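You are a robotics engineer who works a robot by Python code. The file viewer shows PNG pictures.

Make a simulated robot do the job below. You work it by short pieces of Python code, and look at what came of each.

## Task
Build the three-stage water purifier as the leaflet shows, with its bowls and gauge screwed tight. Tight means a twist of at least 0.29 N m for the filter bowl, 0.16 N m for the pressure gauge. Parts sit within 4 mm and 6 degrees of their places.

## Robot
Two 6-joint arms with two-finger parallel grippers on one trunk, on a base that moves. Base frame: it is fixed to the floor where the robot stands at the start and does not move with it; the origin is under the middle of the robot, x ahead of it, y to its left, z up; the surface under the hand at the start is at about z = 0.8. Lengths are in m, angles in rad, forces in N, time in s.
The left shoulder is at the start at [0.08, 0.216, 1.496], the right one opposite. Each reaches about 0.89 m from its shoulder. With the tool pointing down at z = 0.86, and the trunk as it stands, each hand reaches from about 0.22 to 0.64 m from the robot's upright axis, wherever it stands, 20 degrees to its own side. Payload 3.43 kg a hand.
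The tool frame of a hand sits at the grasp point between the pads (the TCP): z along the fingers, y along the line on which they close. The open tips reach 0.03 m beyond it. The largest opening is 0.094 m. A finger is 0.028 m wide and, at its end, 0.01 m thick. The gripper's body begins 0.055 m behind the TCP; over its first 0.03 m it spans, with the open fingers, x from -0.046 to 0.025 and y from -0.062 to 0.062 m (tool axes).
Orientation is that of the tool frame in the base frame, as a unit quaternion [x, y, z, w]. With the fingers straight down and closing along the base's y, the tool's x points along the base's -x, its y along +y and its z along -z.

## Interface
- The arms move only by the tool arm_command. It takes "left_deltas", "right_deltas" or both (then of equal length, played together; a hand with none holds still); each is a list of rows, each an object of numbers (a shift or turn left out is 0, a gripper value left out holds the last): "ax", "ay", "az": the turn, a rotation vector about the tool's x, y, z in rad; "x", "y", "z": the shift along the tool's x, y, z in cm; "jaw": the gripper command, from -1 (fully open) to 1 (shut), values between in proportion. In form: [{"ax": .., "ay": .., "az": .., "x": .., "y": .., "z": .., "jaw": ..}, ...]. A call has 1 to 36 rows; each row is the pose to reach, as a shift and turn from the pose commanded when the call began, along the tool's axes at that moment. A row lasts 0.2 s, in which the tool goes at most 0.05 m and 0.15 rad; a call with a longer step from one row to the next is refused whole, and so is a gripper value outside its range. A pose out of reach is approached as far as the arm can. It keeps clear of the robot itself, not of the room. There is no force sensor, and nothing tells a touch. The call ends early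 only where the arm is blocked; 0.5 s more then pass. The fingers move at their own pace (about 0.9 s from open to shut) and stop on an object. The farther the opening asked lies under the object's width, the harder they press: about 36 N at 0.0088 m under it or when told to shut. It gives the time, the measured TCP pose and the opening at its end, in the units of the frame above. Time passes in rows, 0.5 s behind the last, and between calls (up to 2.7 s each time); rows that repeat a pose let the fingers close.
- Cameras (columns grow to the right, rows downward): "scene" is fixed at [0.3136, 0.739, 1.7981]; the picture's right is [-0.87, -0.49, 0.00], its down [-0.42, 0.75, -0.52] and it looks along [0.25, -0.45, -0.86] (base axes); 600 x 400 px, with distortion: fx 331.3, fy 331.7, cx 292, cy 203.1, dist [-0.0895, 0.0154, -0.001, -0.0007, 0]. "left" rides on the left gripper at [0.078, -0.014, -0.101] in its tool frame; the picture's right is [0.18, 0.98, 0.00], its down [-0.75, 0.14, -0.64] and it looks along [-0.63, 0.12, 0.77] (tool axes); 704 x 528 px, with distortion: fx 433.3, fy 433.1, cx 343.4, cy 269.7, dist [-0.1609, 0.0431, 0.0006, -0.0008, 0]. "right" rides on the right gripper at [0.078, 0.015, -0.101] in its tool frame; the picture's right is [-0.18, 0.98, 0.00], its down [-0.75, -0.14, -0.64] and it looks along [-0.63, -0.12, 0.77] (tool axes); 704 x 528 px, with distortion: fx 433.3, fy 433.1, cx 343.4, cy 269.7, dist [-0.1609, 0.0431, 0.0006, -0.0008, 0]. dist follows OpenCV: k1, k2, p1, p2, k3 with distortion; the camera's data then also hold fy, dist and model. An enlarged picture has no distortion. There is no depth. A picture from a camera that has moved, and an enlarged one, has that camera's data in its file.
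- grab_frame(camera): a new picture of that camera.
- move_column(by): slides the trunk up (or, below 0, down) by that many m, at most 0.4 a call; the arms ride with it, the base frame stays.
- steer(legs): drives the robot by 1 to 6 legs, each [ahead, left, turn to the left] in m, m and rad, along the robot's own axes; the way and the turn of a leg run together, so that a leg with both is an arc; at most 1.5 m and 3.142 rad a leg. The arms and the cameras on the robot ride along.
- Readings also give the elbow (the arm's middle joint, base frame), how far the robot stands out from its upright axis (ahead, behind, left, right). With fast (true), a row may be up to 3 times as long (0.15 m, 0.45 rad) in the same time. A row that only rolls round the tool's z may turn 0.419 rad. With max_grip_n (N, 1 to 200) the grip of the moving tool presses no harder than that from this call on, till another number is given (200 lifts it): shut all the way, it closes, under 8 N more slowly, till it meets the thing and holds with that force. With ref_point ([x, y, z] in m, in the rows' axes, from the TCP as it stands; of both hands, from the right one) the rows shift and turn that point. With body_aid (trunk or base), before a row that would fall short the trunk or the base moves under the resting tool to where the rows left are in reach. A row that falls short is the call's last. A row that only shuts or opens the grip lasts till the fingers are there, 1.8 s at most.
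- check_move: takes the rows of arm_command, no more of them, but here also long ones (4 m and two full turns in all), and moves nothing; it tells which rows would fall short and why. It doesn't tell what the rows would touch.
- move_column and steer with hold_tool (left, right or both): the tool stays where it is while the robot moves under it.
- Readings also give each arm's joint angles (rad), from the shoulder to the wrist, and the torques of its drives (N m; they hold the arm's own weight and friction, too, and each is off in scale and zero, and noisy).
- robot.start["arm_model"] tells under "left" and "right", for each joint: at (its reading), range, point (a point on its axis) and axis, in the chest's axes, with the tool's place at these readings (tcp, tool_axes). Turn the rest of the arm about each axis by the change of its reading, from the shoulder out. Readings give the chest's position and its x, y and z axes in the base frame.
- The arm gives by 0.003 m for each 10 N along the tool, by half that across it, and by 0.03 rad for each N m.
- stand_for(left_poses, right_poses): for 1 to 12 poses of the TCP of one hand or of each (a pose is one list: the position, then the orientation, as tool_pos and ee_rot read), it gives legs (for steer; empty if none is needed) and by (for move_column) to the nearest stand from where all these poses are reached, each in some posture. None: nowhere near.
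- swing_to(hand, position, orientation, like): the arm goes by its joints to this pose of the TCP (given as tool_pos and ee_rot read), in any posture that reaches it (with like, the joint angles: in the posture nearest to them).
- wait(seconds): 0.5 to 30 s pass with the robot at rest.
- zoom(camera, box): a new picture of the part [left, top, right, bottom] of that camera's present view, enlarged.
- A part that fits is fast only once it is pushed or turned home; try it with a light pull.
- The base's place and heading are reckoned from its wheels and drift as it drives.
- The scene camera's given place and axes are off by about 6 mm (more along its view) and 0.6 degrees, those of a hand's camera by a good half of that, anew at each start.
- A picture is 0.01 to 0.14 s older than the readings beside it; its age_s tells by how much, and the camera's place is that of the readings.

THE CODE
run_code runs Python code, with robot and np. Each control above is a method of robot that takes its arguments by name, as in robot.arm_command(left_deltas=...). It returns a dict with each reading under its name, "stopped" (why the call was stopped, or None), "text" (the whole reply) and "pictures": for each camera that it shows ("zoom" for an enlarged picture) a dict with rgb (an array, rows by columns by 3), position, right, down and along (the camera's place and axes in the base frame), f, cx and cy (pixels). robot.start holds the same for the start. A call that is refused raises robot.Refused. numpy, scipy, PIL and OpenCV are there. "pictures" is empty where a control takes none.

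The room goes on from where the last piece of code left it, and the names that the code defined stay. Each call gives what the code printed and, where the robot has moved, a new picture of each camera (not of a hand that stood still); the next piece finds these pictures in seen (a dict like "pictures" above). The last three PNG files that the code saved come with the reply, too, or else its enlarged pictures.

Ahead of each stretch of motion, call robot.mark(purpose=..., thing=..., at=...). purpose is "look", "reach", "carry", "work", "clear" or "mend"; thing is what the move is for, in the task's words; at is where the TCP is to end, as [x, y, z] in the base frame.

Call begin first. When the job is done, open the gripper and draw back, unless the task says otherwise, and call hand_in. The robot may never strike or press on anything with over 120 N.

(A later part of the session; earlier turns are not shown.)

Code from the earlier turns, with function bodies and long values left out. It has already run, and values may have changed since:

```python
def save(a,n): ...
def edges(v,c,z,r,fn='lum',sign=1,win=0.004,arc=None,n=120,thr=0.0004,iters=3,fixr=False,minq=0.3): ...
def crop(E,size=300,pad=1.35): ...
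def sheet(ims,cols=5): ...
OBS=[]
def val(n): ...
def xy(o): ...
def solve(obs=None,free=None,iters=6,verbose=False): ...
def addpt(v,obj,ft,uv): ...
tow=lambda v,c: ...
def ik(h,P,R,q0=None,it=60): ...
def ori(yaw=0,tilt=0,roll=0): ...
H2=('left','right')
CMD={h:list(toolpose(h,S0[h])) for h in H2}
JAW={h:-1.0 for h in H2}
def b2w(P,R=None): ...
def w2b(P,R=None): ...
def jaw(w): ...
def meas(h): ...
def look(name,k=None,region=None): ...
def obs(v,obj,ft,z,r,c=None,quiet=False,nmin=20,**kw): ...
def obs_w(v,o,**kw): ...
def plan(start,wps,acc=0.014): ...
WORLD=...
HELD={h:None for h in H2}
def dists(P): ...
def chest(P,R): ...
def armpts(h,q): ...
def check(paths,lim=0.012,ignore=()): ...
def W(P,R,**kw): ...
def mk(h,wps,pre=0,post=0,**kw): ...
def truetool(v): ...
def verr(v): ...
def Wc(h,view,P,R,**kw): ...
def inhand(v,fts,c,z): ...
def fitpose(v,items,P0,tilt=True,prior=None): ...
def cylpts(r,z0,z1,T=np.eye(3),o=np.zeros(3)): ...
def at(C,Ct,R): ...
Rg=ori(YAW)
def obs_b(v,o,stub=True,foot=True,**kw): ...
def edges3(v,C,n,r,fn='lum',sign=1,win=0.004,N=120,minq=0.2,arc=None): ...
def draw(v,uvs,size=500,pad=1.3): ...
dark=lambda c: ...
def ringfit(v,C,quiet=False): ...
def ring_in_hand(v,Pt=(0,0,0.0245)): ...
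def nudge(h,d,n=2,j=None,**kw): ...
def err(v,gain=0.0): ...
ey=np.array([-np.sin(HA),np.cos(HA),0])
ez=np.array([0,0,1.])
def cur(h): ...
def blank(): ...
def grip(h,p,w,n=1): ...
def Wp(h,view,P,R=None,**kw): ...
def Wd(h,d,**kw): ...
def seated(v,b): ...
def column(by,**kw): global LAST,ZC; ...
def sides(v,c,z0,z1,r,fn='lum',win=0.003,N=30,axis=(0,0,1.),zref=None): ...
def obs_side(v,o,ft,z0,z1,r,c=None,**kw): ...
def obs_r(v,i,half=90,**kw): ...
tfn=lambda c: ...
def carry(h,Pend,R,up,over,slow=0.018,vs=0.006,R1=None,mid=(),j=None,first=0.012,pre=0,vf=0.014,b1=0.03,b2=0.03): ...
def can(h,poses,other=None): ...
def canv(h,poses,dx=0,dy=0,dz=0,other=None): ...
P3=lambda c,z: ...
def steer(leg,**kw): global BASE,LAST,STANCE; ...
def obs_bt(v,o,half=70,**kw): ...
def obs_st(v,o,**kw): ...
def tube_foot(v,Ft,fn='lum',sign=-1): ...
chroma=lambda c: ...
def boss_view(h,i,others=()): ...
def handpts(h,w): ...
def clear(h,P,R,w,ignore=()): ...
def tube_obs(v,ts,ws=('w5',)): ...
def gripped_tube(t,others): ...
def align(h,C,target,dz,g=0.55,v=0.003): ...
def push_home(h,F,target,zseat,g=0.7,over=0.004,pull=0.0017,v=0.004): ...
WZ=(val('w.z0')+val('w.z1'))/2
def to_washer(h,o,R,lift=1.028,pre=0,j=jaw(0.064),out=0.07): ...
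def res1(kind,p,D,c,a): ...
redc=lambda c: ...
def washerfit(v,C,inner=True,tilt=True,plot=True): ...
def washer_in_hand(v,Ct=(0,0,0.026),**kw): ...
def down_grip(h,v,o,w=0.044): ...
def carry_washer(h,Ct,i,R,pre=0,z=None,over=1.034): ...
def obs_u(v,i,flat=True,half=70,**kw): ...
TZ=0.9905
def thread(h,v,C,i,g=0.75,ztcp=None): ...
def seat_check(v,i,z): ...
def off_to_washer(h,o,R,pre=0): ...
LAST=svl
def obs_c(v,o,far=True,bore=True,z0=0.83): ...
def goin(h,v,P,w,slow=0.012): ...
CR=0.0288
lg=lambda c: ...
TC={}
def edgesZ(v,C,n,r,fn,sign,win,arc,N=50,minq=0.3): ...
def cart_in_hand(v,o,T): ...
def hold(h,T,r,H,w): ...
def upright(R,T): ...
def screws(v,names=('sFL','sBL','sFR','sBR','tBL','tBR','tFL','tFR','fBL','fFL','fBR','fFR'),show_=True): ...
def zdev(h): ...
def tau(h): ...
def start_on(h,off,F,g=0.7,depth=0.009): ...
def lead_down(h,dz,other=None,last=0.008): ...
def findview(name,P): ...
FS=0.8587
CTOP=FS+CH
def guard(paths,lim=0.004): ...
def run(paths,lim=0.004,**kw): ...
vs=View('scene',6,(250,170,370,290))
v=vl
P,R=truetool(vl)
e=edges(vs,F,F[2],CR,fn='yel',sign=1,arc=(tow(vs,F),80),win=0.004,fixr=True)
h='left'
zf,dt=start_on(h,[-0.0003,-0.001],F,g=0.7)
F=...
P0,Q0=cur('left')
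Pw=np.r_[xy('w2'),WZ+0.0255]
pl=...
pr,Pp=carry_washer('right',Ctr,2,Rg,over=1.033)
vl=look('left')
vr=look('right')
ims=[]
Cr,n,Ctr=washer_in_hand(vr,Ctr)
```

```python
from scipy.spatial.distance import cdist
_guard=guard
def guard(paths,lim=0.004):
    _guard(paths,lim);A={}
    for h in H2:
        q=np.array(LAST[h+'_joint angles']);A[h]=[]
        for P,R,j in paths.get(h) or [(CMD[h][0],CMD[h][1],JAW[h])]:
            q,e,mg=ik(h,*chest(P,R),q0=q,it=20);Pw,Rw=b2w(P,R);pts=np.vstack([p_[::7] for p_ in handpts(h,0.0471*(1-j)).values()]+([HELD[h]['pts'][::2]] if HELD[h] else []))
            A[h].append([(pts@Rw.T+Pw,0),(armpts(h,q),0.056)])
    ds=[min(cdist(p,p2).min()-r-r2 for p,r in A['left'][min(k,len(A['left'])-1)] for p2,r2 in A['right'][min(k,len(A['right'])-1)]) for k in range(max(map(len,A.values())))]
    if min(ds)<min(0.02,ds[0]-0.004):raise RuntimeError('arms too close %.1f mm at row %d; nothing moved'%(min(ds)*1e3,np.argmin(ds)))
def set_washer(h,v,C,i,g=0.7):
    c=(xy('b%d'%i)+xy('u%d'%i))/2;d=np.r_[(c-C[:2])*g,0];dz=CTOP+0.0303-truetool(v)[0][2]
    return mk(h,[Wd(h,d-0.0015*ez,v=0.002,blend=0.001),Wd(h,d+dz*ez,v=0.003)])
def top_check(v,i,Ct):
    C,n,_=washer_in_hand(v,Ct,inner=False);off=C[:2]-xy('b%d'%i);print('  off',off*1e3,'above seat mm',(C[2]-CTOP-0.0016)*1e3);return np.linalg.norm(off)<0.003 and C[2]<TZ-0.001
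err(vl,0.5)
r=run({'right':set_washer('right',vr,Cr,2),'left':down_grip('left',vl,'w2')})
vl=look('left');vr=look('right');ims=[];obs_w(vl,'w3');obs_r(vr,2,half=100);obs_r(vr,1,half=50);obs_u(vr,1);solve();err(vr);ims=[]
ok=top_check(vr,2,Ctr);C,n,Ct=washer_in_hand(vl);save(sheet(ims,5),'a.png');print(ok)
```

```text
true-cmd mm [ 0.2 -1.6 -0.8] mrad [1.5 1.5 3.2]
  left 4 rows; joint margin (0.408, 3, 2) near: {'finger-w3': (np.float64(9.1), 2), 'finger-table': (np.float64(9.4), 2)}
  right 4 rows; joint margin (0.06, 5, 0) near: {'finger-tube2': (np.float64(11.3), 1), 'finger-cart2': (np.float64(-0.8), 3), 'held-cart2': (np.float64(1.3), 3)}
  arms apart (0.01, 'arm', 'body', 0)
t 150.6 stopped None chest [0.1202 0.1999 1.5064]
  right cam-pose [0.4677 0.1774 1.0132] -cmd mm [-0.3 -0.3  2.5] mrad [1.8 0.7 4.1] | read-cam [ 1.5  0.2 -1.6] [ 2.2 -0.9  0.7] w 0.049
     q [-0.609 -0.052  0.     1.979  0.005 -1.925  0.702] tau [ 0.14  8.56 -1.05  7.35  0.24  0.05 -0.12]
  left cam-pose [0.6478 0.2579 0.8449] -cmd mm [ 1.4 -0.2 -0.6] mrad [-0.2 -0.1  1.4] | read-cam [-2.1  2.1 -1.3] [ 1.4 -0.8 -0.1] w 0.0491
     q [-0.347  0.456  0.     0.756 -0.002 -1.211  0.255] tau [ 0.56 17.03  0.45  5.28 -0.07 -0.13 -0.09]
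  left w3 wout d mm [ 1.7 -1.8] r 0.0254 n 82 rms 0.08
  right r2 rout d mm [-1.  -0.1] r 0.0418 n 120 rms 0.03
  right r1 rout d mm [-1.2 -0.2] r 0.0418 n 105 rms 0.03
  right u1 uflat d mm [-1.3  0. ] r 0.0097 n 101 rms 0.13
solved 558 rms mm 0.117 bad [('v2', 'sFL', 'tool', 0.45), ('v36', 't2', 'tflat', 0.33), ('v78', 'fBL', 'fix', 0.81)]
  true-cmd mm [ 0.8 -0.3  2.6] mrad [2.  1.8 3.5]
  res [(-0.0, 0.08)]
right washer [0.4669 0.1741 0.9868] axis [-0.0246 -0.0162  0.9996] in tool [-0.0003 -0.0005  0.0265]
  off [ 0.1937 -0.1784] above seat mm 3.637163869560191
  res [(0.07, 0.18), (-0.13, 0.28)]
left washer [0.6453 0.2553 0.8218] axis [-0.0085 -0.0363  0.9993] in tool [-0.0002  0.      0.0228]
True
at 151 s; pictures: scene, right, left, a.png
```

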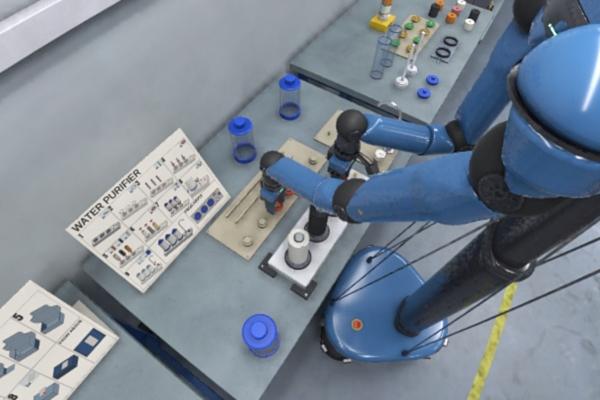

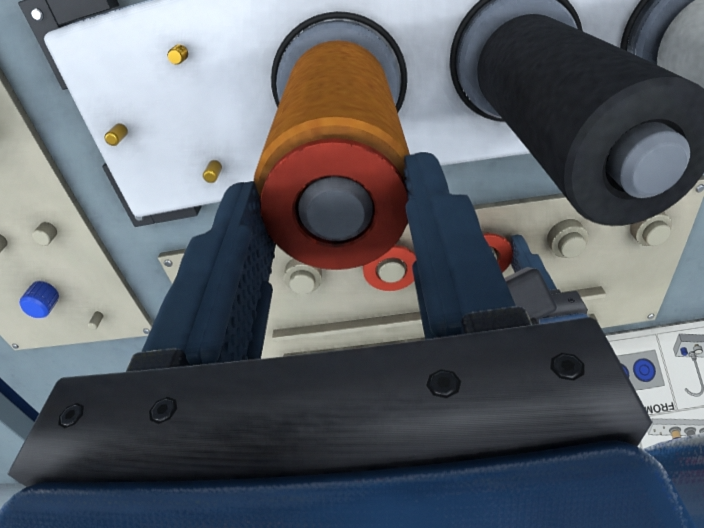

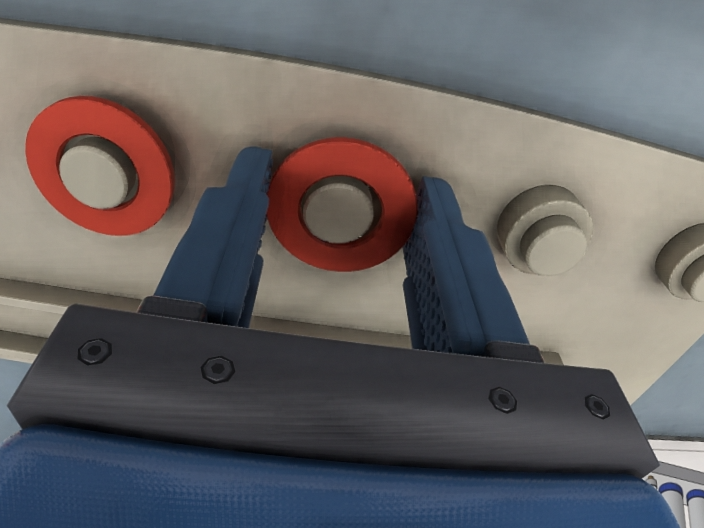

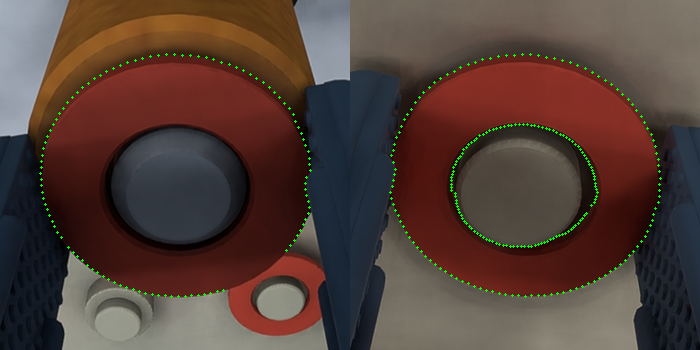

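```python
robot.mark(purpose='clear',thing='upper washer, orange cartridge',at=(CMD['right'][0]+[0,0,0.02]).tolist())
P0,Q0=CMD['right'];r=run({'right':[(P0+0.0015*ez,Q0,jaw(0.064))]*2},quiet=True);HELD['right']=None
vr=look('right');ims=[];obs_r(vr,2,half=100,quiet=True);obs_r(vr,1,half=50,quiet=True);obs_u(vr,1,quiet=True);solve();err(vr,0.3);ims=[]
def top_seat(v,i):
    C,n=washerfit(v,np.r_[xy('b%d'%i),CTOP+0.002],inner=False);print('upper washer',i,'off',np.round((C[:2]-xy('b%d'%i))*1e3,1),'z %.4f'%C[2],'axis',n);return C,n
Cs,ns=top_seat(vr,2);save(sheet(ims),'a.png')
assert Cs[2]<0.9865 and ns[2]>0.997
pl,Pp=carry_washer('left',Ct,0,Rg,over=1.032)
P0,Q0=cur('right');Pw=np.r_[xy('w3'),WZ+0.0255]
pr=mk('right',[W(np.r_[P0[:2],1.026],Q0,blend=0.008),W([0.56,0.13,1.026],Q0,blend=0.03),W(Pw+0.11*ez-0.02*ey,Rg,blend=0.05),W(Pw+0.034*ez,Rg),W(Pw+0.017*ez,Rg,v=0.006)],pre=4)
robot.mark(purpose='carry',thing='upper washer, white cartridge',at=w2b(Pp-0.01*ez).tolist())
r=run({'left':pl,'right':pr});vl=look('left');vr=look('right')
obs_w(vr,'w3');obs_r(vl,0,half=100);obs_r(vl,1,half=50);obs_u(vl,0,flat=False);obs_u(vl,1);solve();err(vl);err(vr)
C,n,Ct=washer_in_hand(vl,Ct);print('off',(C[:2]-xy('u0'))*1e3,(C[:2]-xy('b0'))*1e3,'height',C[2]-TZ);save(sheet(ims,5),'a.png')
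```

```text
solved 564 rms mm 0.117 bad [('v2', 'sFL', 'tool', 0.45), ('v36', 't2', 'tflat', 0.34), ('v78', 'fBL', 'fix', 0.81)]
  true-cmd mm [ 1.1 -0.5  1.7] mrad [ 1.8  2.  -1.9]
  res [(-0.01, 0.04)]
upper washer 2 off [-0.3  0. ] z 0.9844 axis [ 0.0094 -0.0062  0.9999]
  left 17 rows; joint margin (0.016, 5, 11) near: {'finger-tube0': (np.float64(11.5), 11), 'finger-cart0': (np.float64(6.2), 16), 'held-cart0': (np.float64(12.0), 16)}
  right 17 rows; joint margin (0.04, 5, 5) near: {'finger-cart2': (np.float64(3.0), 0), 'finger-w3': (np.float64(9.7), 16)}
  arms apart (0.011, 'arm', 'body', 0)
t 155.2 stopped None chest [0.1205 0.2001 1.5064]
  left cam-pose [0.4883 0.3974 1.0172] -cmd mm [ 1.3  0.9 -0.6] mrad [1.9 0.4 2.9] | read-cam [-1.9 -0.3  1.9] [ 0.1  1.6 -0.2] w 0.0491
     q [-0.077 -0.15   0.     2.094 -0.002 -1.944 -0.017] tau [ 0.5   6.72  0.23  5.96 -0.08 -0.02 -0.11]
  right cam-pose [0.6397 0.1808 0.863 ] -cmd mm [-0.   2.8  0.3] mrad [ 1.5  0.4 -1.9] | read-cam [ 0.3 -1.1 -0.2] [2.6 1.4 0.6] w 0.0641
     q [-0.403  0.431  0.     0.855  0.003 -1.286  0.499] tau [ 0.23 17.69 -0.21  7.97  0.15 -0.08 -0.05]
  right w3 wout d mm [0.  1.7] r 0.0256 n 110 rms 0.22
  left r0 rout d mm [-0.8 -0.2] r 0.0417 n 120 rms 0.03
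  left r1 rout d mm [-0.7  0.3] r 0.0417 n 94 rms 0.03
  left u0 ush d mm [-0.9 -0.2] r 0.0124 n 112 rms 0.07
  left u1 uflat d mm [-0.5  1.1] r 0.0097 n 116 rms 0.13
solved 576 rms mm 0.117 bad [('v2', 'sFL', 'tool', 0.45), ('v36', 't2', 'tflat', 0.35), ('v78', 'fBL', 'fix', 0.8)]
  true-cmd mm [1.1 1.  0.9] mrad [ 2.9 -2.5  2.1]
  true-cmd mm [ 0.6  1.1 -0.4] mrad [ 0.6  0.4 -2.4]
  res [(0.07, 0.11), (-0.11, 0.11)]
left washer [0.4871 0.3947 0.9954] axis [-0.0108 -0.0465  0.9989] in tool [-0.0005  0.0001  0.0233]
off [2.0046 1.303 ] [1.4858 1.1485] height 0.004946084517812532
at 155 s; pictures: scene, right, left, a.png
```

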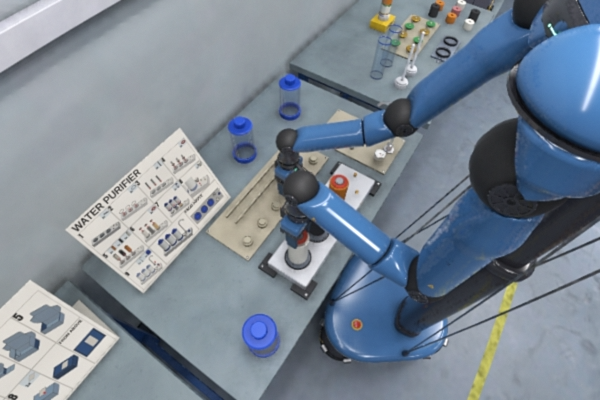

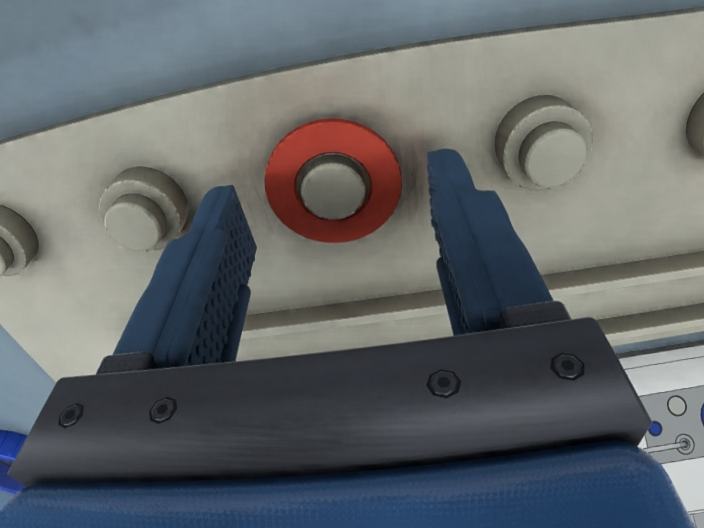

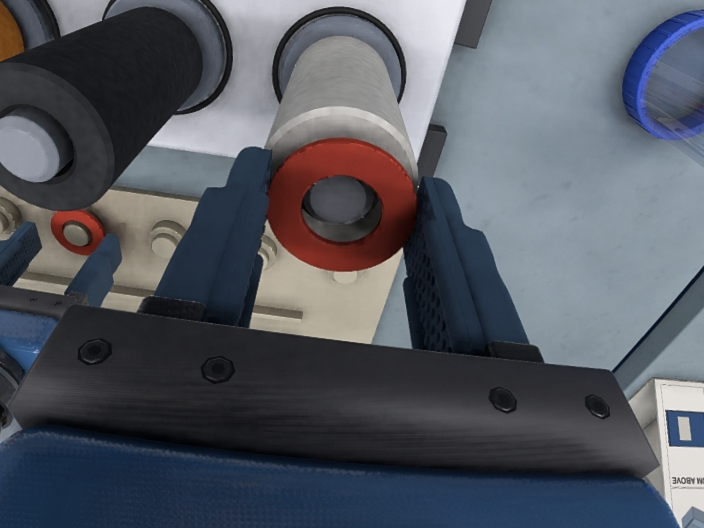

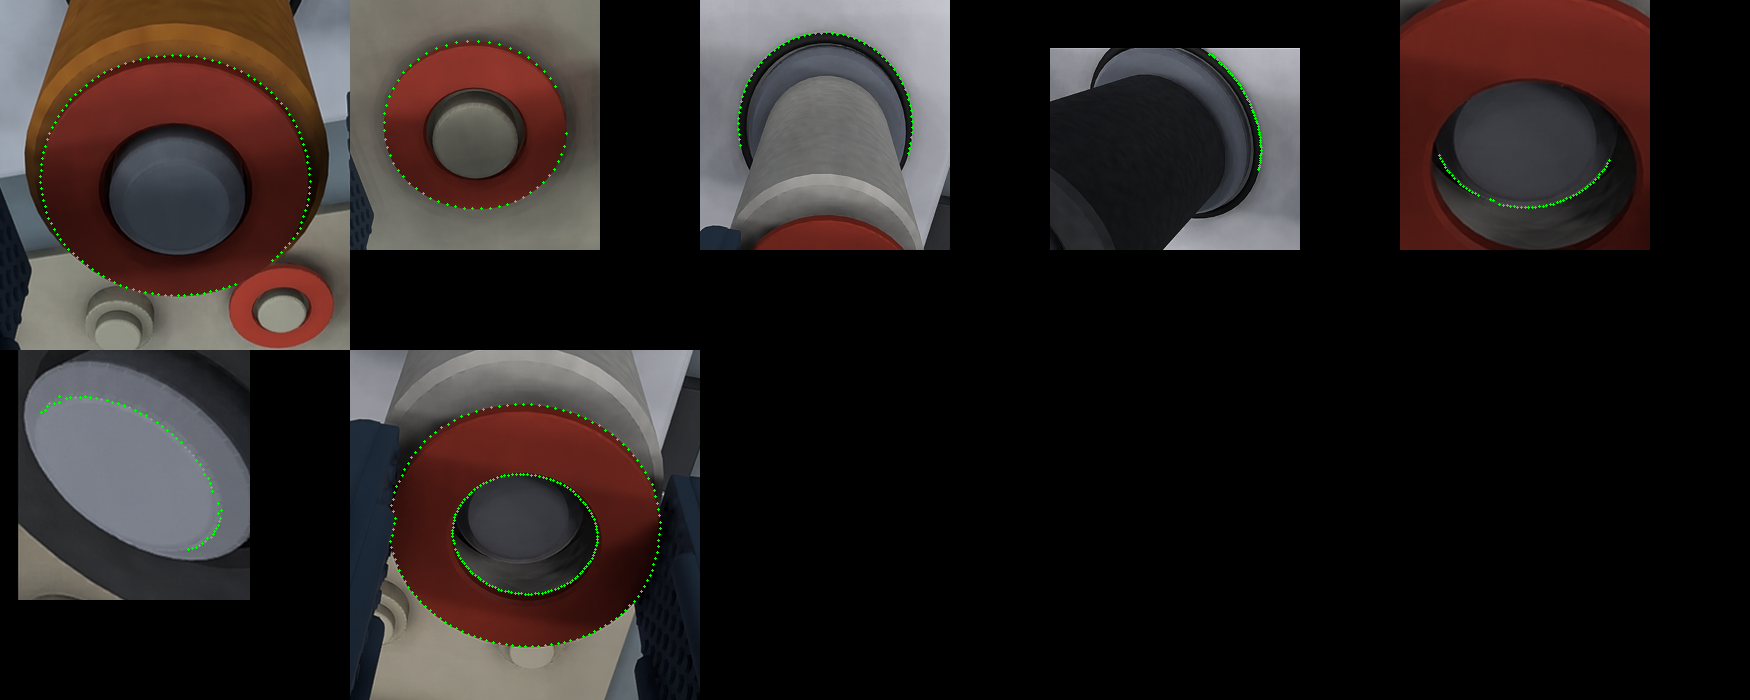

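```python
import inspect, time
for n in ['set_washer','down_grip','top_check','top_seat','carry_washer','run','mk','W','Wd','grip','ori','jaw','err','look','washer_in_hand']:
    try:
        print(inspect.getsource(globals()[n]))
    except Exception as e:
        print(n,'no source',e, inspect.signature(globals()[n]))
print(CMD, JAW)
print(list(LAST.keys()) if isinstance(LAST,dict) else LAST)
```

```text
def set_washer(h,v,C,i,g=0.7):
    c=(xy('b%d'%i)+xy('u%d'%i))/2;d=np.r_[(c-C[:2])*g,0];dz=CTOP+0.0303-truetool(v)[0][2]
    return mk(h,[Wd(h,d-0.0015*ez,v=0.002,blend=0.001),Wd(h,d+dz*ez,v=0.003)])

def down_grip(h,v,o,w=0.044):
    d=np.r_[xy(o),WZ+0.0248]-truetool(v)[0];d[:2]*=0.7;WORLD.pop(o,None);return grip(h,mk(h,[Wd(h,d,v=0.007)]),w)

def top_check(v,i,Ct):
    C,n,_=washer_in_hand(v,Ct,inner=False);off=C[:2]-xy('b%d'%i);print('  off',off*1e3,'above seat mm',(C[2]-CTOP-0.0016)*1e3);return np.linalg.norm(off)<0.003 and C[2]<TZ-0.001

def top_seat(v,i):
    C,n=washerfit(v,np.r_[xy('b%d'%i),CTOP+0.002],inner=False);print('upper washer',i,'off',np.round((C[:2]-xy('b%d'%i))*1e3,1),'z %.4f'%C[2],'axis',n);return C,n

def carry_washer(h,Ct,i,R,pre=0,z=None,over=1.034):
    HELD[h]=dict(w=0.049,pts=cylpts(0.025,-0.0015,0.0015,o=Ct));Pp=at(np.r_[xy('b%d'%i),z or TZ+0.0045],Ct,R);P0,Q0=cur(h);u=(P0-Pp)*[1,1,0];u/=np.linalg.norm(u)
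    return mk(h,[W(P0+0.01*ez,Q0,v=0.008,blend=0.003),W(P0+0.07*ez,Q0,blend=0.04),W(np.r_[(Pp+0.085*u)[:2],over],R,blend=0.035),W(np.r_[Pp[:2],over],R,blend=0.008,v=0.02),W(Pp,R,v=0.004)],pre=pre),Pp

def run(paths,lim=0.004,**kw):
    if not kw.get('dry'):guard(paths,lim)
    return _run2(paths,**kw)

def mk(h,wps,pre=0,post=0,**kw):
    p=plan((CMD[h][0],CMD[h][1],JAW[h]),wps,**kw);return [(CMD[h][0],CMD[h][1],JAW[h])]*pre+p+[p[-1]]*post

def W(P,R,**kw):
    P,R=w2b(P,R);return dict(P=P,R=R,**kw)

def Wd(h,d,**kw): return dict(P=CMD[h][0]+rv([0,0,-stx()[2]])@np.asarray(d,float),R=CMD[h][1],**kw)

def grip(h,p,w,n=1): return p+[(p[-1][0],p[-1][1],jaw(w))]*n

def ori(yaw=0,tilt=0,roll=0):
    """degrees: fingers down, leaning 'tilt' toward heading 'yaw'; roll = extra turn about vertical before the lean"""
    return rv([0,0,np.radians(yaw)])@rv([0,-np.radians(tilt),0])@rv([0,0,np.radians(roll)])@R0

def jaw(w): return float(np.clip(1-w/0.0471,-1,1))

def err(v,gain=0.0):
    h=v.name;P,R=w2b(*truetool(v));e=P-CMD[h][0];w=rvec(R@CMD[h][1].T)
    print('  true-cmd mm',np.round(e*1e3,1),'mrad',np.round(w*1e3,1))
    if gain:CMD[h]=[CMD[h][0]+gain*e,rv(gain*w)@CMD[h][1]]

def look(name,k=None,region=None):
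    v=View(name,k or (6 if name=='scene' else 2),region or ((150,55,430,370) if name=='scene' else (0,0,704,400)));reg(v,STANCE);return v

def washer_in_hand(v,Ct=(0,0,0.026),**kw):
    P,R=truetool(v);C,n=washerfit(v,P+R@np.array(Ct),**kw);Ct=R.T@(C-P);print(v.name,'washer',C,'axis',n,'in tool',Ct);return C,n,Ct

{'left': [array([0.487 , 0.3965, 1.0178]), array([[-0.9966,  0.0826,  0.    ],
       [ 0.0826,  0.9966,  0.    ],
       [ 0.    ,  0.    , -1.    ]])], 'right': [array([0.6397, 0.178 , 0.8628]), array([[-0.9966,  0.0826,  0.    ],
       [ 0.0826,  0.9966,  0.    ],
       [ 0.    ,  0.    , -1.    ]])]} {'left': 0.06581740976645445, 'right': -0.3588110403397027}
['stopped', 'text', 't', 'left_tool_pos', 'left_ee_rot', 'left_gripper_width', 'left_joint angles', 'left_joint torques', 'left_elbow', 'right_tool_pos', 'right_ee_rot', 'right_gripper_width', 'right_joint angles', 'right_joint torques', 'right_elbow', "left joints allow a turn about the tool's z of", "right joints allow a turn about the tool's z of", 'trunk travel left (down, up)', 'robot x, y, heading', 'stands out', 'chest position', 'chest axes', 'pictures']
at 155 s; pictures: none, as the robot has not moved
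```

```python
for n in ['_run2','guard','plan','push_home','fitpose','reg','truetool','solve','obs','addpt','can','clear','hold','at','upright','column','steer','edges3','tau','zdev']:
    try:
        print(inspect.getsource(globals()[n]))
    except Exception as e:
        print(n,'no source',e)
Ctl=Ct.copy()
robot.mark(purpose='carry',thing='upper washer onto the white cartridge (right hand grips the last washer)',at=w2b(np.r_[xy('b0'),CTOP+0.0303]).tolist())
run({'left':set_washer('left',vl,C,0),'right':down_grip('right',vr,'w3')})
vl=look('left');vr=look('right')
err(vl);err(vr)
print(top_check(vl,0,Ctl))
Cr,nr,Ctr=washer_in_hand(vr)
print(LAST['left_gripper_width'],LAST['right_gripper_width'])
save(sheet([vl.im,vr.im],1),'a')
```

```text
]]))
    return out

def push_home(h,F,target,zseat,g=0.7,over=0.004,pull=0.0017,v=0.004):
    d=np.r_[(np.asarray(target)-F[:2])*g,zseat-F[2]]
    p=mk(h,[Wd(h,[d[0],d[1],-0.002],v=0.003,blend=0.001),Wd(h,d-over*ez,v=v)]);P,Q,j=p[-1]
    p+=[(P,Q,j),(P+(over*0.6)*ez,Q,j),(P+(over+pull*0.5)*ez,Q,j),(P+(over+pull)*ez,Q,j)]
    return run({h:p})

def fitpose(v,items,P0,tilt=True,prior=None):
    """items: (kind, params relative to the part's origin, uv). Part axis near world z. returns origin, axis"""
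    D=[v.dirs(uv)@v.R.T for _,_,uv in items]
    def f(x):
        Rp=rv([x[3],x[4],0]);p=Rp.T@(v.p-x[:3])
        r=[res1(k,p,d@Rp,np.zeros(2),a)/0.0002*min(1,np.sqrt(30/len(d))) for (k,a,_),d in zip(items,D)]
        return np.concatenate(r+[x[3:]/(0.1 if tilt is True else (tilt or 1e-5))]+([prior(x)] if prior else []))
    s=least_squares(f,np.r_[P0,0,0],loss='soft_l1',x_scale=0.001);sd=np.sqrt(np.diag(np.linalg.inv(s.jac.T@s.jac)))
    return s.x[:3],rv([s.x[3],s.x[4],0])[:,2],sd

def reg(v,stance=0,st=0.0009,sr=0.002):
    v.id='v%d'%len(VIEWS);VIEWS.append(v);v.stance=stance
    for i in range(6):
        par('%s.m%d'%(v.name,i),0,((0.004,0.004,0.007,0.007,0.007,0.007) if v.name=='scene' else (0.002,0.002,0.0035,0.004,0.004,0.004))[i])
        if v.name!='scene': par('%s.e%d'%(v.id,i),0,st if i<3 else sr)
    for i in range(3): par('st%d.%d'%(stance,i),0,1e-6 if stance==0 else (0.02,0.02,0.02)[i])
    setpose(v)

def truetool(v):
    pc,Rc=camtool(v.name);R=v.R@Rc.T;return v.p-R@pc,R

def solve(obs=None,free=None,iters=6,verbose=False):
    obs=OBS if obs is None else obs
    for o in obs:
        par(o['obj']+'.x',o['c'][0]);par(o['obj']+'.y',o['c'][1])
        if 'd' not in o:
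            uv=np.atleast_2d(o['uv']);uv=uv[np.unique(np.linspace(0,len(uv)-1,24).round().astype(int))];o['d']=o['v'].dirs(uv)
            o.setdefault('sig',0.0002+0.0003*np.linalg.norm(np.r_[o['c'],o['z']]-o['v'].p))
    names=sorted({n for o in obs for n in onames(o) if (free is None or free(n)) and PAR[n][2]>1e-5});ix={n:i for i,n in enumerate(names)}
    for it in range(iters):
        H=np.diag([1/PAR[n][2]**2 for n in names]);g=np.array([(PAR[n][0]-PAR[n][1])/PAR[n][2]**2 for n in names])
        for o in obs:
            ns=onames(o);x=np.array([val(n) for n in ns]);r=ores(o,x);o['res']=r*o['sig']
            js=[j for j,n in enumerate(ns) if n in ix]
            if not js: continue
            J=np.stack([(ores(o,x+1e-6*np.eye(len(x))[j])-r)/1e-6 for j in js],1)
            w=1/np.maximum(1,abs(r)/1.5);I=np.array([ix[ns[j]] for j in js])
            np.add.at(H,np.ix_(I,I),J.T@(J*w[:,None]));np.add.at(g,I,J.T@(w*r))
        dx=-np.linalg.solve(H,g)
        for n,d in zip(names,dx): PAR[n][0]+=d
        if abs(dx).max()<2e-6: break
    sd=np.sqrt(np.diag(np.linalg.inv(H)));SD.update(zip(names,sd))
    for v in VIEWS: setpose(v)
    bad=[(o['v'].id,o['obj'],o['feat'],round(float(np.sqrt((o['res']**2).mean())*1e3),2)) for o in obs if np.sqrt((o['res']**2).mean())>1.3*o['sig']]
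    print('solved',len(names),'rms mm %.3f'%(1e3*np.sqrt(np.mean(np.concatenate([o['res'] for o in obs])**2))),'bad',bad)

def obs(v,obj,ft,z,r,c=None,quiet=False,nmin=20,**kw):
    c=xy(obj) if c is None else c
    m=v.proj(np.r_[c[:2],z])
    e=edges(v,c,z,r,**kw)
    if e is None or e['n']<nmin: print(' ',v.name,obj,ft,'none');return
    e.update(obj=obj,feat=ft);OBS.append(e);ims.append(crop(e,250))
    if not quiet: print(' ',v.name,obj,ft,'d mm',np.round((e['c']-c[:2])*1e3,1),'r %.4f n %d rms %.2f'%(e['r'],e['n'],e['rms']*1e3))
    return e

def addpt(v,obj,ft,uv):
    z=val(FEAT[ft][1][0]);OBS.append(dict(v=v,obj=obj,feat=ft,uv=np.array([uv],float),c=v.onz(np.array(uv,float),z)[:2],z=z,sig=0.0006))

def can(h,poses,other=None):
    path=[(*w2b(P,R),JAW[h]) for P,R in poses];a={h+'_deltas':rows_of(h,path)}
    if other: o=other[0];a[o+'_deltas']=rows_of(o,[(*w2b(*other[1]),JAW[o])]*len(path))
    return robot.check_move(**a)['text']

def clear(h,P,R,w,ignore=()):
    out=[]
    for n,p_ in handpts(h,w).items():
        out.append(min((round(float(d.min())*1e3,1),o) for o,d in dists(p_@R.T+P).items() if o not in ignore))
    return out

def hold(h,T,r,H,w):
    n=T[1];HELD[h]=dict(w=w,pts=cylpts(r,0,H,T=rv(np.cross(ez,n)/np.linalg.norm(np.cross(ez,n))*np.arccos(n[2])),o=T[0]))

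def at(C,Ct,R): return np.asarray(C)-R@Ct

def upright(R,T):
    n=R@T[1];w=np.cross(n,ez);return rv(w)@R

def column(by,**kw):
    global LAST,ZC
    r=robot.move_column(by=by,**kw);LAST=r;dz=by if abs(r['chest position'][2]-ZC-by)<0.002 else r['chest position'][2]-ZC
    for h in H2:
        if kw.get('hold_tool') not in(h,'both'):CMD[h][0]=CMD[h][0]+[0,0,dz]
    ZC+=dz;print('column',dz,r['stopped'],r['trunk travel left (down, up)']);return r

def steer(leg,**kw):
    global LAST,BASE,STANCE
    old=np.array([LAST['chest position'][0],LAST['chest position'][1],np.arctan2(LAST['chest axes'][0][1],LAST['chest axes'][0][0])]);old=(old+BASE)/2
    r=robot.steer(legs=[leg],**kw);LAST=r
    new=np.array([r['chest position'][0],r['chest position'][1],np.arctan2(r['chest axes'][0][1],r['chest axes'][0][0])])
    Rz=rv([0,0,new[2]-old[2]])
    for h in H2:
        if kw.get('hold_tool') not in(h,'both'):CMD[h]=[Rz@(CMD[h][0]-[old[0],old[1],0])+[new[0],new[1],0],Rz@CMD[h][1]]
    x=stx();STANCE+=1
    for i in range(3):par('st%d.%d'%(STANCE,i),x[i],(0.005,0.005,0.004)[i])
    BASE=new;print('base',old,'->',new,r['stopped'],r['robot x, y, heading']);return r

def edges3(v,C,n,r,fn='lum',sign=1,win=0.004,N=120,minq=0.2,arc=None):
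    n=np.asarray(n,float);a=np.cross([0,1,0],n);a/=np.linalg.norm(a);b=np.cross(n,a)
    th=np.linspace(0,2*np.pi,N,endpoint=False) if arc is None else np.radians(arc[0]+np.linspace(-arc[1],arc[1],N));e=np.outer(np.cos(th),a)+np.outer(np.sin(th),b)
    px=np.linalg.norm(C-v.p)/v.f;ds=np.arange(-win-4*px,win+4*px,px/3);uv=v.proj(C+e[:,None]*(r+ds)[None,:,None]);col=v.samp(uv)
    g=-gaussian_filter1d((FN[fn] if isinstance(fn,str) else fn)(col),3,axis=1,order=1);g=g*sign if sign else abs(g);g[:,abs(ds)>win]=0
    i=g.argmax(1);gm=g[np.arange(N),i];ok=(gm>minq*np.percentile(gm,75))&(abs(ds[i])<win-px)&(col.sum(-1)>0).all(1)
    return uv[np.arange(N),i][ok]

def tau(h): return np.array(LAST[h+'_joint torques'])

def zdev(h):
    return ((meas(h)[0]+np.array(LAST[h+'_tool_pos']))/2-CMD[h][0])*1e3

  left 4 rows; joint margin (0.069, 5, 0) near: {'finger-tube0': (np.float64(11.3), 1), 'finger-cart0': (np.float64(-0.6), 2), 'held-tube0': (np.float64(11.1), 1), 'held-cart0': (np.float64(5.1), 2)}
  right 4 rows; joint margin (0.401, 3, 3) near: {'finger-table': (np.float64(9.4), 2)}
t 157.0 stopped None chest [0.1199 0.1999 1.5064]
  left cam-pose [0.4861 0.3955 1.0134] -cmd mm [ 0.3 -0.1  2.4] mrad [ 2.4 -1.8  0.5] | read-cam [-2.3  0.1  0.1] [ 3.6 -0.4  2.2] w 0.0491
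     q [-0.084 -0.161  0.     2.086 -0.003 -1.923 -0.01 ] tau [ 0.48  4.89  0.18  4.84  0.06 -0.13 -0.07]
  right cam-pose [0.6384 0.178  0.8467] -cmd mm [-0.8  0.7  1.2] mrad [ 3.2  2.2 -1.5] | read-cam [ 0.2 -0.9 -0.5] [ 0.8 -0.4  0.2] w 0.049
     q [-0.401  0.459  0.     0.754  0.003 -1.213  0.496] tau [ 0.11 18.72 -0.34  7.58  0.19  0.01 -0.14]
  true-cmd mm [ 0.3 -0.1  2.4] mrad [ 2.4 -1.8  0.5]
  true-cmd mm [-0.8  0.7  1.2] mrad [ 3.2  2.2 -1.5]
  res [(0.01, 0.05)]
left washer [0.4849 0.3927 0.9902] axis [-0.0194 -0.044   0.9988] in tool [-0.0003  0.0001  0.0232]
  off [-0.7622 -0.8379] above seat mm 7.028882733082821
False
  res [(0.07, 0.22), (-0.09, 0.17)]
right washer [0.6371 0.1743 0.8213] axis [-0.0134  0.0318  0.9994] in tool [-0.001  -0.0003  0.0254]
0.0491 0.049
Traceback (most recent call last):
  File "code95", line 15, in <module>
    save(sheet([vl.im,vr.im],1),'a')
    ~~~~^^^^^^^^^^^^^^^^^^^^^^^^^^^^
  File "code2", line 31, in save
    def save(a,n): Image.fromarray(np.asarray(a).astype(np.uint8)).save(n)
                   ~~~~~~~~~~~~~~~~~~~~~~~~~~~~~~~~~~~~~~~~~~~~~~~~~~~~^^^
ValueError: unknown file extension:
at 157 s; pictures: scene, right, left, 1077_zoom.png, 1078_zoom.png, 1079_zoom.png
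```

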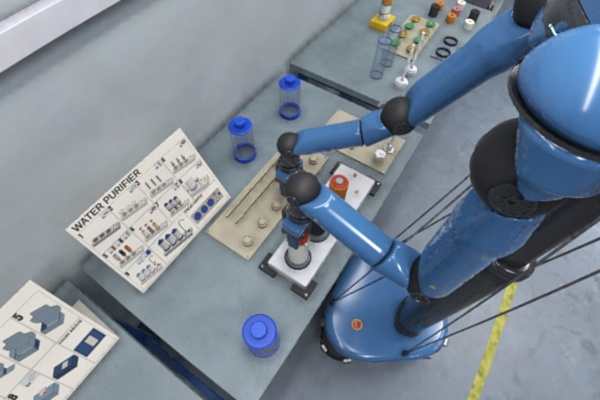

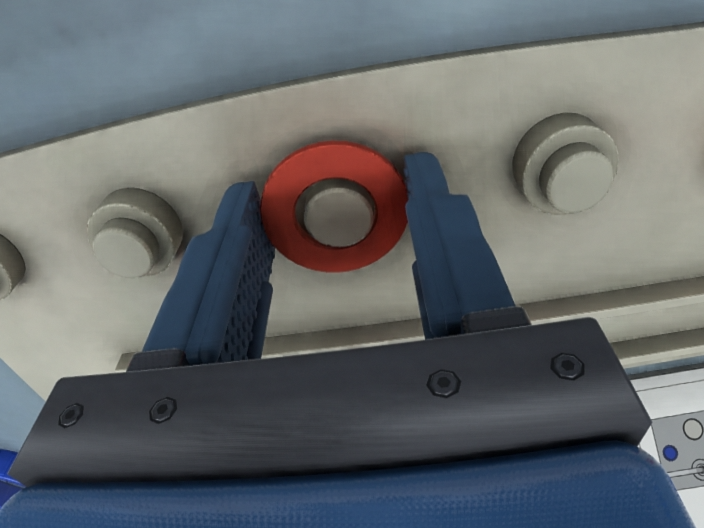

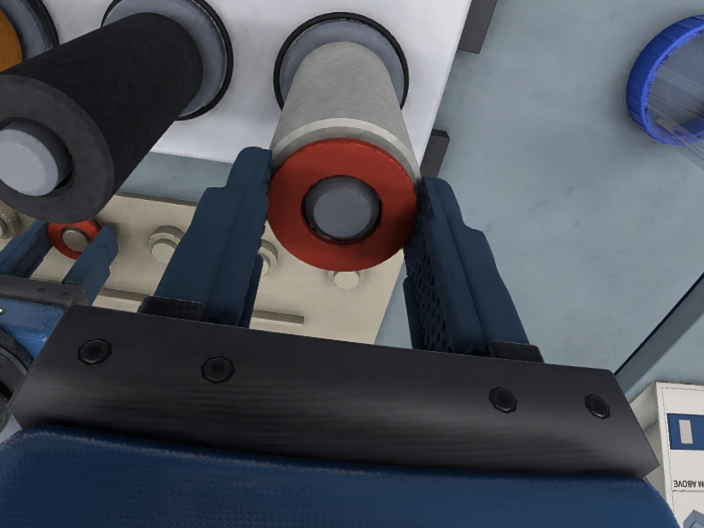

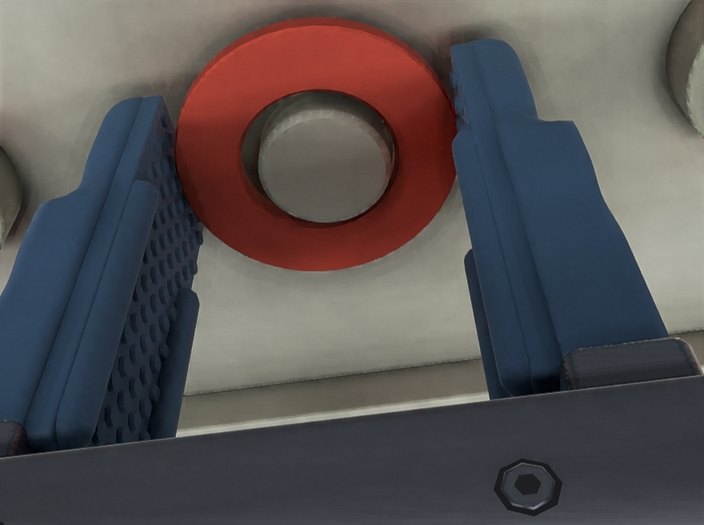

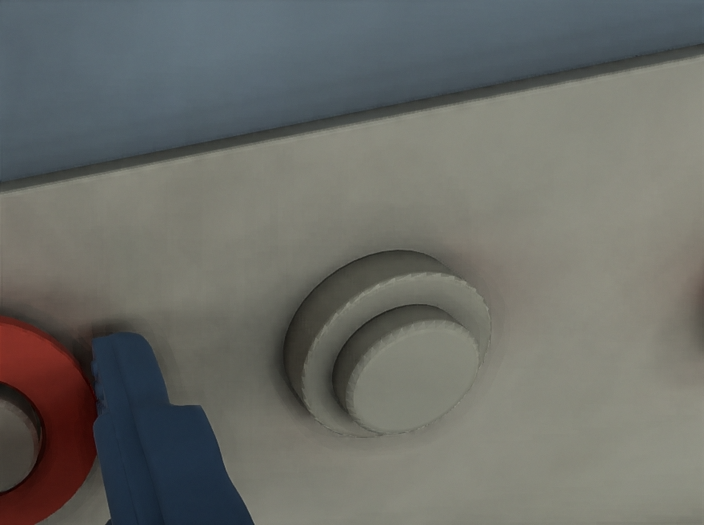

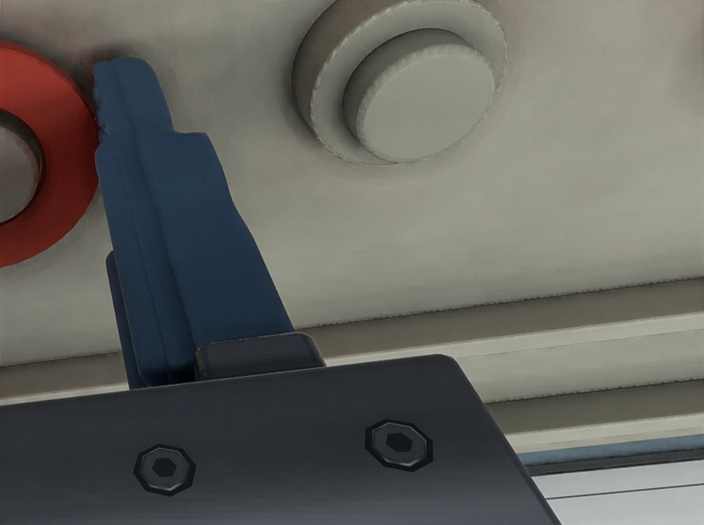

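```python
print([j['range'] for j in robot.start['arm_model']['left']['joints']] if 'joints' in robot.start['arm_model']['left'] else robot.start['arm_model']['left'])
print(WORLD)
blank()
```

```text
{'at': [0.17226, 0.43825, 0.0, 1.57237, 0.0, -2.0101, -0.17226], 'range': [[-1.8675, 1.8675], [-1.15192, 2.16421], [0.0, 0.0], [0.03491, 2.56563], [-2.86234, 2.86234], [-2.00713, 2.00713], [-3.00197, 3.00197]], 'point': [[0.0795, 0.2156, 0.1021], [0.0796, 0.2156, 0.0002], [0.1251, 0.2235, -0.0982], [0.2642, 0.2477, -0.3122], [0.3703, 0.2662, -0.3023], [0.5628, 0.2996, -0.2103], [0.5629, 0.2997, -0.2803]], 'axis': [[-0.0003, 0.0, 1.0], [0.1714, -0.9852, 0.0], [0.0, 0.0, 0.0], [0.1714, -0.9852, 0.0], [-0.8913, -0.155, -0.4262], [0.1714, -0.9852, 0.0], [-0.001, -0.0002, 1.0]], 'slides': [False, False, False, False, False, False, False], 'tcp': [0.563, 0.2997, -0.4153], 'tool_axes': [[-1.0, 0.0, -0.001], [0.0, 1.0, 0.0002], [0.001, 0.0002, -1.0]]}
{'bowlL': (0.455, 0.648, 0.047, 0.8, 0.98), 'bowlM': (0.869, 0.11, 0.047, 0.8, 0.98), 'bowlR': (0.8295, -0.1756, 0.047, 0.8, 0.98), 'cap': (0.586, -0.177, 0.014, 0.8, 0.83), 'gauge': (0.413, -0.1185, 0.022, 0.8, 0.842), 'tap': (np.float64(0.391), np.float64(-0.1722), 0.006, 0.8, 0.985), 'spT': (0.499, 0.073, 0.005, 0.8, 0.852), 'spG': (0.421, 0.086, 0.005, 0.8, 0.85), 'spC': (0.454, 0.021, 0.005, 0.8, 0.85), 'b0': (np.float64(0.4860591716769508), np.float64(0.39362223164100085), 0.037, 0.8, 0.8515), 'stub0': (np.float64(0.4860591716769508), np.float64(0.39362223164100085), 0.009, 0.8, 0.868), 'b1': (np.float64(0.4765672659305093), np.float64(0.2839655569921967), 0.037, 0.8, 0.8515), 'stub1': (np.float64(0.4765672659305093), np.float64(0.2839655569921967), 0.009, 0.8, 0.868), 'b2': (np.float64(0.46705379963645954), np.float64(0.17428575754940612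), 0.037, 0.8, 0.8515), 'stub2': (np.float64(0.46705379963645954), np.float64(0.17428575754940612), 0.009, 0.8, 0.868), 'tapfoot': (np.float64(0.391), np.float64(-0.1722), 0.021, 0.8, 0.845), 'arch0': (np.float64(0.3916962892959434), np.float64(-0.17225969304968905), 0.005, np.float64(0.9839878161726787), np.float64(0.9939878161726787)), 'arch1': (np.float64(0.39385592505528794), np.float64(-0.17244483914549125), 0.005, np.float64(0.99198413678673), np.float64(1.00198413678673)), 'arch2': (np.float64(0.39740962797848617), np.float64(-0.17274949895630617), 0.005, np.float64(0.999461959129221), np.float64(1.0094619591292209)), 'arch3': (np.float64(0.4022421219735038), np.float64(-0.17316378983489242), 0.005, np.float64(1.0061787153335635), np.float64(1.0161787153335633)), 'arch4': (np.float64(0.4081966491361027), np.float64(-0.17367427288821896), 0.005, np.float64(1.0119165252271265), np.float64(1.0219165252271263)), 'arch5': (np.float64(0.41508005471022946), np.float64(-0.1742643889123487), 0.005, np.float64(1.0164892639942853), np.float64(1.026489263994285)), 'arch6': (np.float64(0.4226690527005093), np.float64(-0.1749149955449123), 0.005, np.float64(1.0197485997495772), np.float64(1.029748599749577)), 'arch7': (np.float64(0.4307174688910094), np.float64(-0.17560498821085826), 0.005, np.float64(1.0215888051723405), np.float64(1.0315888051723403)), 'arch8': (np.float64(0.4389642263190355), np.float64(-0.176311984719052), 0.005, np.float64(1.0219501871215722), np.float64(1.031950187121572)), 'arch9': (np.float64(0.44714181416874166), np.float64(-0.17701305130257264), 0.005, np.float64(1.020821022980121), np.float64(1.0308210229801207)), 'arch10': (np.float64(0.45498496536801913), np.float64(-0.17768544655119242), 0.005, np.float64(1.0182379409164928), np.float64(1.0282379409164926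)), 'arch11': (np.float64(0.46223926140214466), np.float64(-0.17830735910413117), 0.005, np.float64(1.014284731729225), np.float64(1.0242847317292247)), 'arch12': (np.float64(0.468669385218639), np.float64(-0.17885861517358526), 0.005, np.float64(1.0090896308155781), np.float64(1.019089630815578)), 'arch13': (np.float64(0.47406675451310515), np.float64(-0.17932133294816796), 0.005, np.float64(1.0028211584328703), np.float64(1.0128211584328701)), 'arch14': (np.float64(0.47825628778521), np.float64(-0.17968050264852478), 0.005, np.float64(0.9956826531873161), np.float64(1.005682653187316)), 'arch15': (np.float64(0.4811020836854334), np.float64(-0.17992447341910334), 0.005, np.float64(0.9879056760747159), np.float64(0.9979056760747159)), 'tube0': (np.float64(0.48566422206291754), np.float64(0.3933490599151274), 0.0125, 0.8, 0.9905), 'tube1': (np.float64(0.47619970634691944), np.float64(0.28371601254669915), 0.0125, 0.8, 0.9905), 'tube2': (np.float64(0.46671410772039484), np.float64(0.17407342738035975), 0.0125, 0.8, 0.9905), 'cart2': (np.float64(0.46694422532484153), np.float64(0.17424129181724127), 0.0288, 0.8, np.float64(0.9815480129599299)), 'cart1': (np.float64(0.4763083782205088), np.float64(0.2839358011798042), 0.0288, 0.8, np.float64(0.9815480129599299)), 'cart0': (np.float64(0.48569919995608535), np.float64(0.39354643165922015), 0.0288, 0.8, np.float64(0.9815480129599299))}
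at 157 s; pictures: a.png
```

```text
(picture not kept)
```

```python
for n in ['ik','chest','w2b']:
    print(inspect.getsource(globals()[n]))
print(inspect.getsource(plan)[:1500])
sh=np.array([0.203,-0.016])
for z in (1.02,1.08,1.12,1.15,1.17,1.19):
    row=[]
    for r in (0.3,0.35,0.4,0.45,0.48,0.5,0.52,0.55,0.58,0.6,0.62,0.65,0.68):
        best=None
        for t in range(0,50,1):
            q,e,mg=ik('right',*chest(*w2b(np.r_[sh+[r,0],z],ori(0,t))),q0=np.array([0,0.5,0,1.2,0,-1.7,0]),it=40)
            if e<1e-3 and mg.min()>0.01:best=t;break
        row.append((r,best))
    print(z,row)
```

```text
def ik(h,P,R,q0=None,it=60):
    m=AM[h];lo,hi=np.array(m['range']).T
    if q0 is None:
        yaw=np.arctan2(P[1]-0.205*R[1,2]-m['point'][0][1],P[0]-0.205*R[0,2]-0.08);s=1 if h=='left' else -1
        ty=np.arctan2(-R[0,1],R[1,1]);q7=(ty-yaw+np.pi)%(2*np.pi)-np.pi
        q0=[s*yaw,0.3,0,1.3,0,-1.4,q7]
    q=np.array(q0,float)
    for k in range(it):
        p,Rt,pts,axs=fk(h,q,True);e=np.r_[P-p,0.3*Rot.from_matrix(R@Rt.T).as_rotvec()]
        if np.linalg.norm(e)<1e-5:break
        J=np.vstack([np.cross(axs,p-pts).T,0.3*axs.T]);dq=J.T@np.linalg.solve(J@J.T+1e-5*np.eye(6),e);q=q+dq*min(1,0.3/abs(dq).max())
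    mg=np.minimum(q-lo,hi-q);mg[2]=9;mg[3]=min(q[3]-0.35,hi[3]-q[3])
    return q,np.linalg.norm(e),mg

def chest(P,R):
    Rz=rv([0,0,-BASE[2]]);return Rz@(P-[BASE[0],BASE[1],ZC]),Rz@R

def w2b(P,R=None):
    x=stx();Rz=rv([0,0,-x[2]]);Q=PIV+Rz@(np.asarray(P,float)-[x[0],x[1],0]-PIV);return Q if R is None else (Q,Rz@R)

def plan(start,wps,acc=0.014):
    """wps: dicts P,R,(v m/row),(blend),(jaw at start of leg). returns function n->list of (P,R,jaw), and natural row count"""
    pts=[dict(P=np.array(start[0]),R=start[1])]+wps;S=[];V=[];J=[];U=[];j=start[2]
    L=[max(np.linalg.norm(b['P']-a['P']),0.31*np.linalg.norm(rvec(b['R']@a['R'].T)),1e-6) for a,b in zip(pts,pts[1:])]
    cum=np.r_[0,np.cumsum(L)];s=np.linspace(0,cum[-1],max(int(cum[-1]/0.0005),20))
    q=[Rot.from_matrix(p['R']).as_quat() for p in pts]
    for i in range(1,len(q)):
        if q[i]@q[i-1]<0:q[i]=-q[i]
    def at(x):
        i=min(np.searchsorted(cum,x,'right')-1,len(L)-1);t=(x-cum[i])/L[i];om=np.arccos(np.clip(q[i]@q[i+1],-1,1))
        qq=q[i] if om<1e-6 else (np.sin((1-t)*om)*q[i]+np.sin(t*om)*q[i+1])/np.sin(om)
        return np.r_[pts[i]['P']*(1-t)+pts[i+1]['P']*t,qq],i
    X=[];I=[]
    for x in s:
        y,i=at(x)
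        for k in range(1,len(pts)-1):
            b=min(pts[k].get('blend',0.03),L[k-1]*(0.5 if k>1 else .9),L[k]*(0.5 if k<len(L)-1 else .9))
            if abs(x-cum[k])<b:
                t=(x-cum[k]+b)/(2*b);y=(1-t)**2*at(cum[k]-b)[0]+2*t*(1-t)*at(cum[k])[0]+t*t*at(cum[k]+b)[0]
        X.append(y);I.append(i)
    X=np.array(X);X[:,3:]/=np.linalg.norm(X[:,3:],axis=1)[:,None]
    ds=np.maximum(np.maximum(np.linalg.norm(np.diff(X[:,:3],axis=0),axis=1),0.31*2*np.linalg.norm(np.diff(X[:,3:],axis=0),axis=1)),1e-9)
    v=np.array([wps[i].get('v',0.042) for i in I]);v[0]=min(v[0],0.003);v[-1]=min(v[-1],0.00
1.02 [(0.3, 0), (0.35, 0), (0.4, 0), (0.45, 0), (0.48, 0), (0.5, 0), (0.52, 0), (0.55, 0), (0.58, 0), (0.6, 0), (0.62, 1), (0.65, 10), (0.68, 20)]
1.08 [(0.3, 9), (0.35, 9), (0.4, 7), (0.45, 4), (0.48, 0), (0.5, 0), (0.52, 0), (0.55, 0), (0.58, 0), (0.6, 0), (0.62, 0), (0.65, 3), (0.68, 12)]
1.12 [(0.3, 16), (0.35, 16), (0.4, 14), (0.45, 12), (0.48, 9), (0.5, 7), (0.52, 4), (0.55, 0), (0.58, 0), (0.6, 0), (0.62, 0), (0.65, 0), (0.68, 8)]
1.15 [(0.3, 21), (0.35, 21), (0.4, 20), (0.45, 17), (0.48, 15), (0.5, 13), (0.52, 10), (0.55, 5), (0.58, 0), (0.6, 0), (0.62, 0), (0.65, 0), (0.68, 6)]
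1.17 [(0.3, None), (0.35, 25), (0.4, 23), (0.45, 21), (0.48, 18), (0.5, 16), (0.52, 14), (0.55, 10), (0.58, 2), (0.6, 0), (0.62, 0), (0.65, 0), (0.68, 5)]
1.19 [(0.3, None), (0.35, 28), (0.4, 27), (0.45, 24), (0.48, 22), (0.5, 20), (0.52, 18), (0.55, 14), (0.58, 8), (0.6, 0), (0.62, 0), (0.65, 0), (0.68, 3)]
at 157 s; pictures: none, as the robot has not moved
```

```python
HELD['left']=None
RL=ori(42,28);PLh=np.array([0.455,0.648,0.97])-0.068*RL[:,2]
P0,Q0=cur('left')
j=jaw(0.064)
pl=[(CMD['left'][0]+k*ez,CMD['left'][1],j) for k in (0.001,0.002,0.0025,0.003)]
rest=plan((pl[-1][0],pl[-1][1],j),[W(np.r_[P0[:2],1.034],Q0,v=0.012,blend=0.006),W(PLh,RL,jaw=j)])
pl=pl+rest
pr,Pp=carry_washer('right',Ctr,1,Rg,over=1.033)
run({'left':pl,'right':pr},dry=True)
```

```text
left 16 rows; joint margin (0.018, 5, 5) near: {'finger-cart0': (np.float64(2.3), 0), 'finger-tube0': (np.float64(11.1), 7)}
  right 16 rows; joint margin (0.06, 5, 11) near: {'finger-tube1': (np.float64(11.5), 15), 'finger-cart1': (np.float64(8.8), 15), 'held-cart1': (np.float64(12.0), 15)}
check_move: left hand would fall short: row 12, 13, 14, 15, 16 (row 12: the arm would meet the robot's body; short by 0.013 m and 0.052 rad; the last pose is in reach with the trunk moved by -0.1 m; with body_aid the robot looks for a place from which the rows are in reach)
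at 157 s; pictures: scene
```

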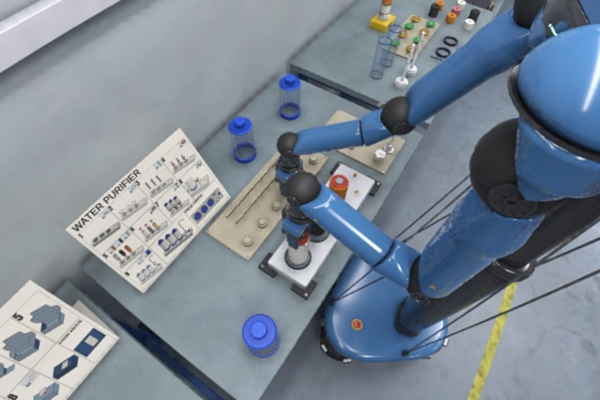

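```python
for st in (0.08,0.10,0.12):
    s=np.array([st,0,0]);print('step',st)
    R1=ori(28,30);R2=ori(0,30)
    kL=np.array([0.455,0.648,0.975]);k0=np.r_[xy('b0'),1.175]
    print(' L',can('left',[(np.r_[0.49,0.40,1.034],Rg),(kL-0.075*R1[:,2]+s,R1),(kL-0.02*R1[:,2]+s,R1),(kL-0.02*R1[:,2]+s+0.2*ez,R1),(k0-0.02*R2[:,2]+s,R2),(k0-0.02*R2[:,2]+s-0.15*ez,R2),(k0+s-0.14*ez,Rg)])[:300])
    print(' R',can('right',[(np.r_[0.64,0.1,0.95],Rg),(np.r_[0.413,-0.1185,0.95]+s,Rg),(np.r_[0.413,-0.1185,0.85]+s,Rg),(np.r_[0.421,0.086,0.88]+s,Rg),(np.r_[0.391,-0.172,1.06]+s,ori(-5,10)),(np.r_[0.391,-0.172,0.99]+s,Rg),(np.r_[0.391,-0.172,1.04]+s,Rg),(np.r_[0.499,0.073,1.04]+s,ori(-95)),(np.r_[0.586,-0.177,0.84]+s,Rg)])[:300])
```

```text
step 0.08
 L every row is in reach
 R right hand would fall short: row 7, 8 (row 7: joint 5 at its end (1 is at the shoulder); short by 0.005 m and 0.0 rad; another posture of the arm reaches the last pose; with body_aid the robot looks for a place from which the rows are in reach)
step 0.1
 L every row is in reach
 R right hand would fall short: row 7, 9 (row 7: joint 5 at its end (1 is at the shoulder); short by 0.004 m and 0.0 rad; the last pose is in reach with the trunk moved by -0.1 m; with body_aid the robot looks for a place from which the rows are in reach)
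step 0.12
 L every row is in reach
 R right hand would fall short: row 9 (row 9: the arm is stretched; short by 0.025 m and 0.105 rad; the last pose is in reach with the trunk moved by -0.15 m; with body_aid the robot looks for a place from which the rows are in reach)
at 157 s; pictures: scene
```

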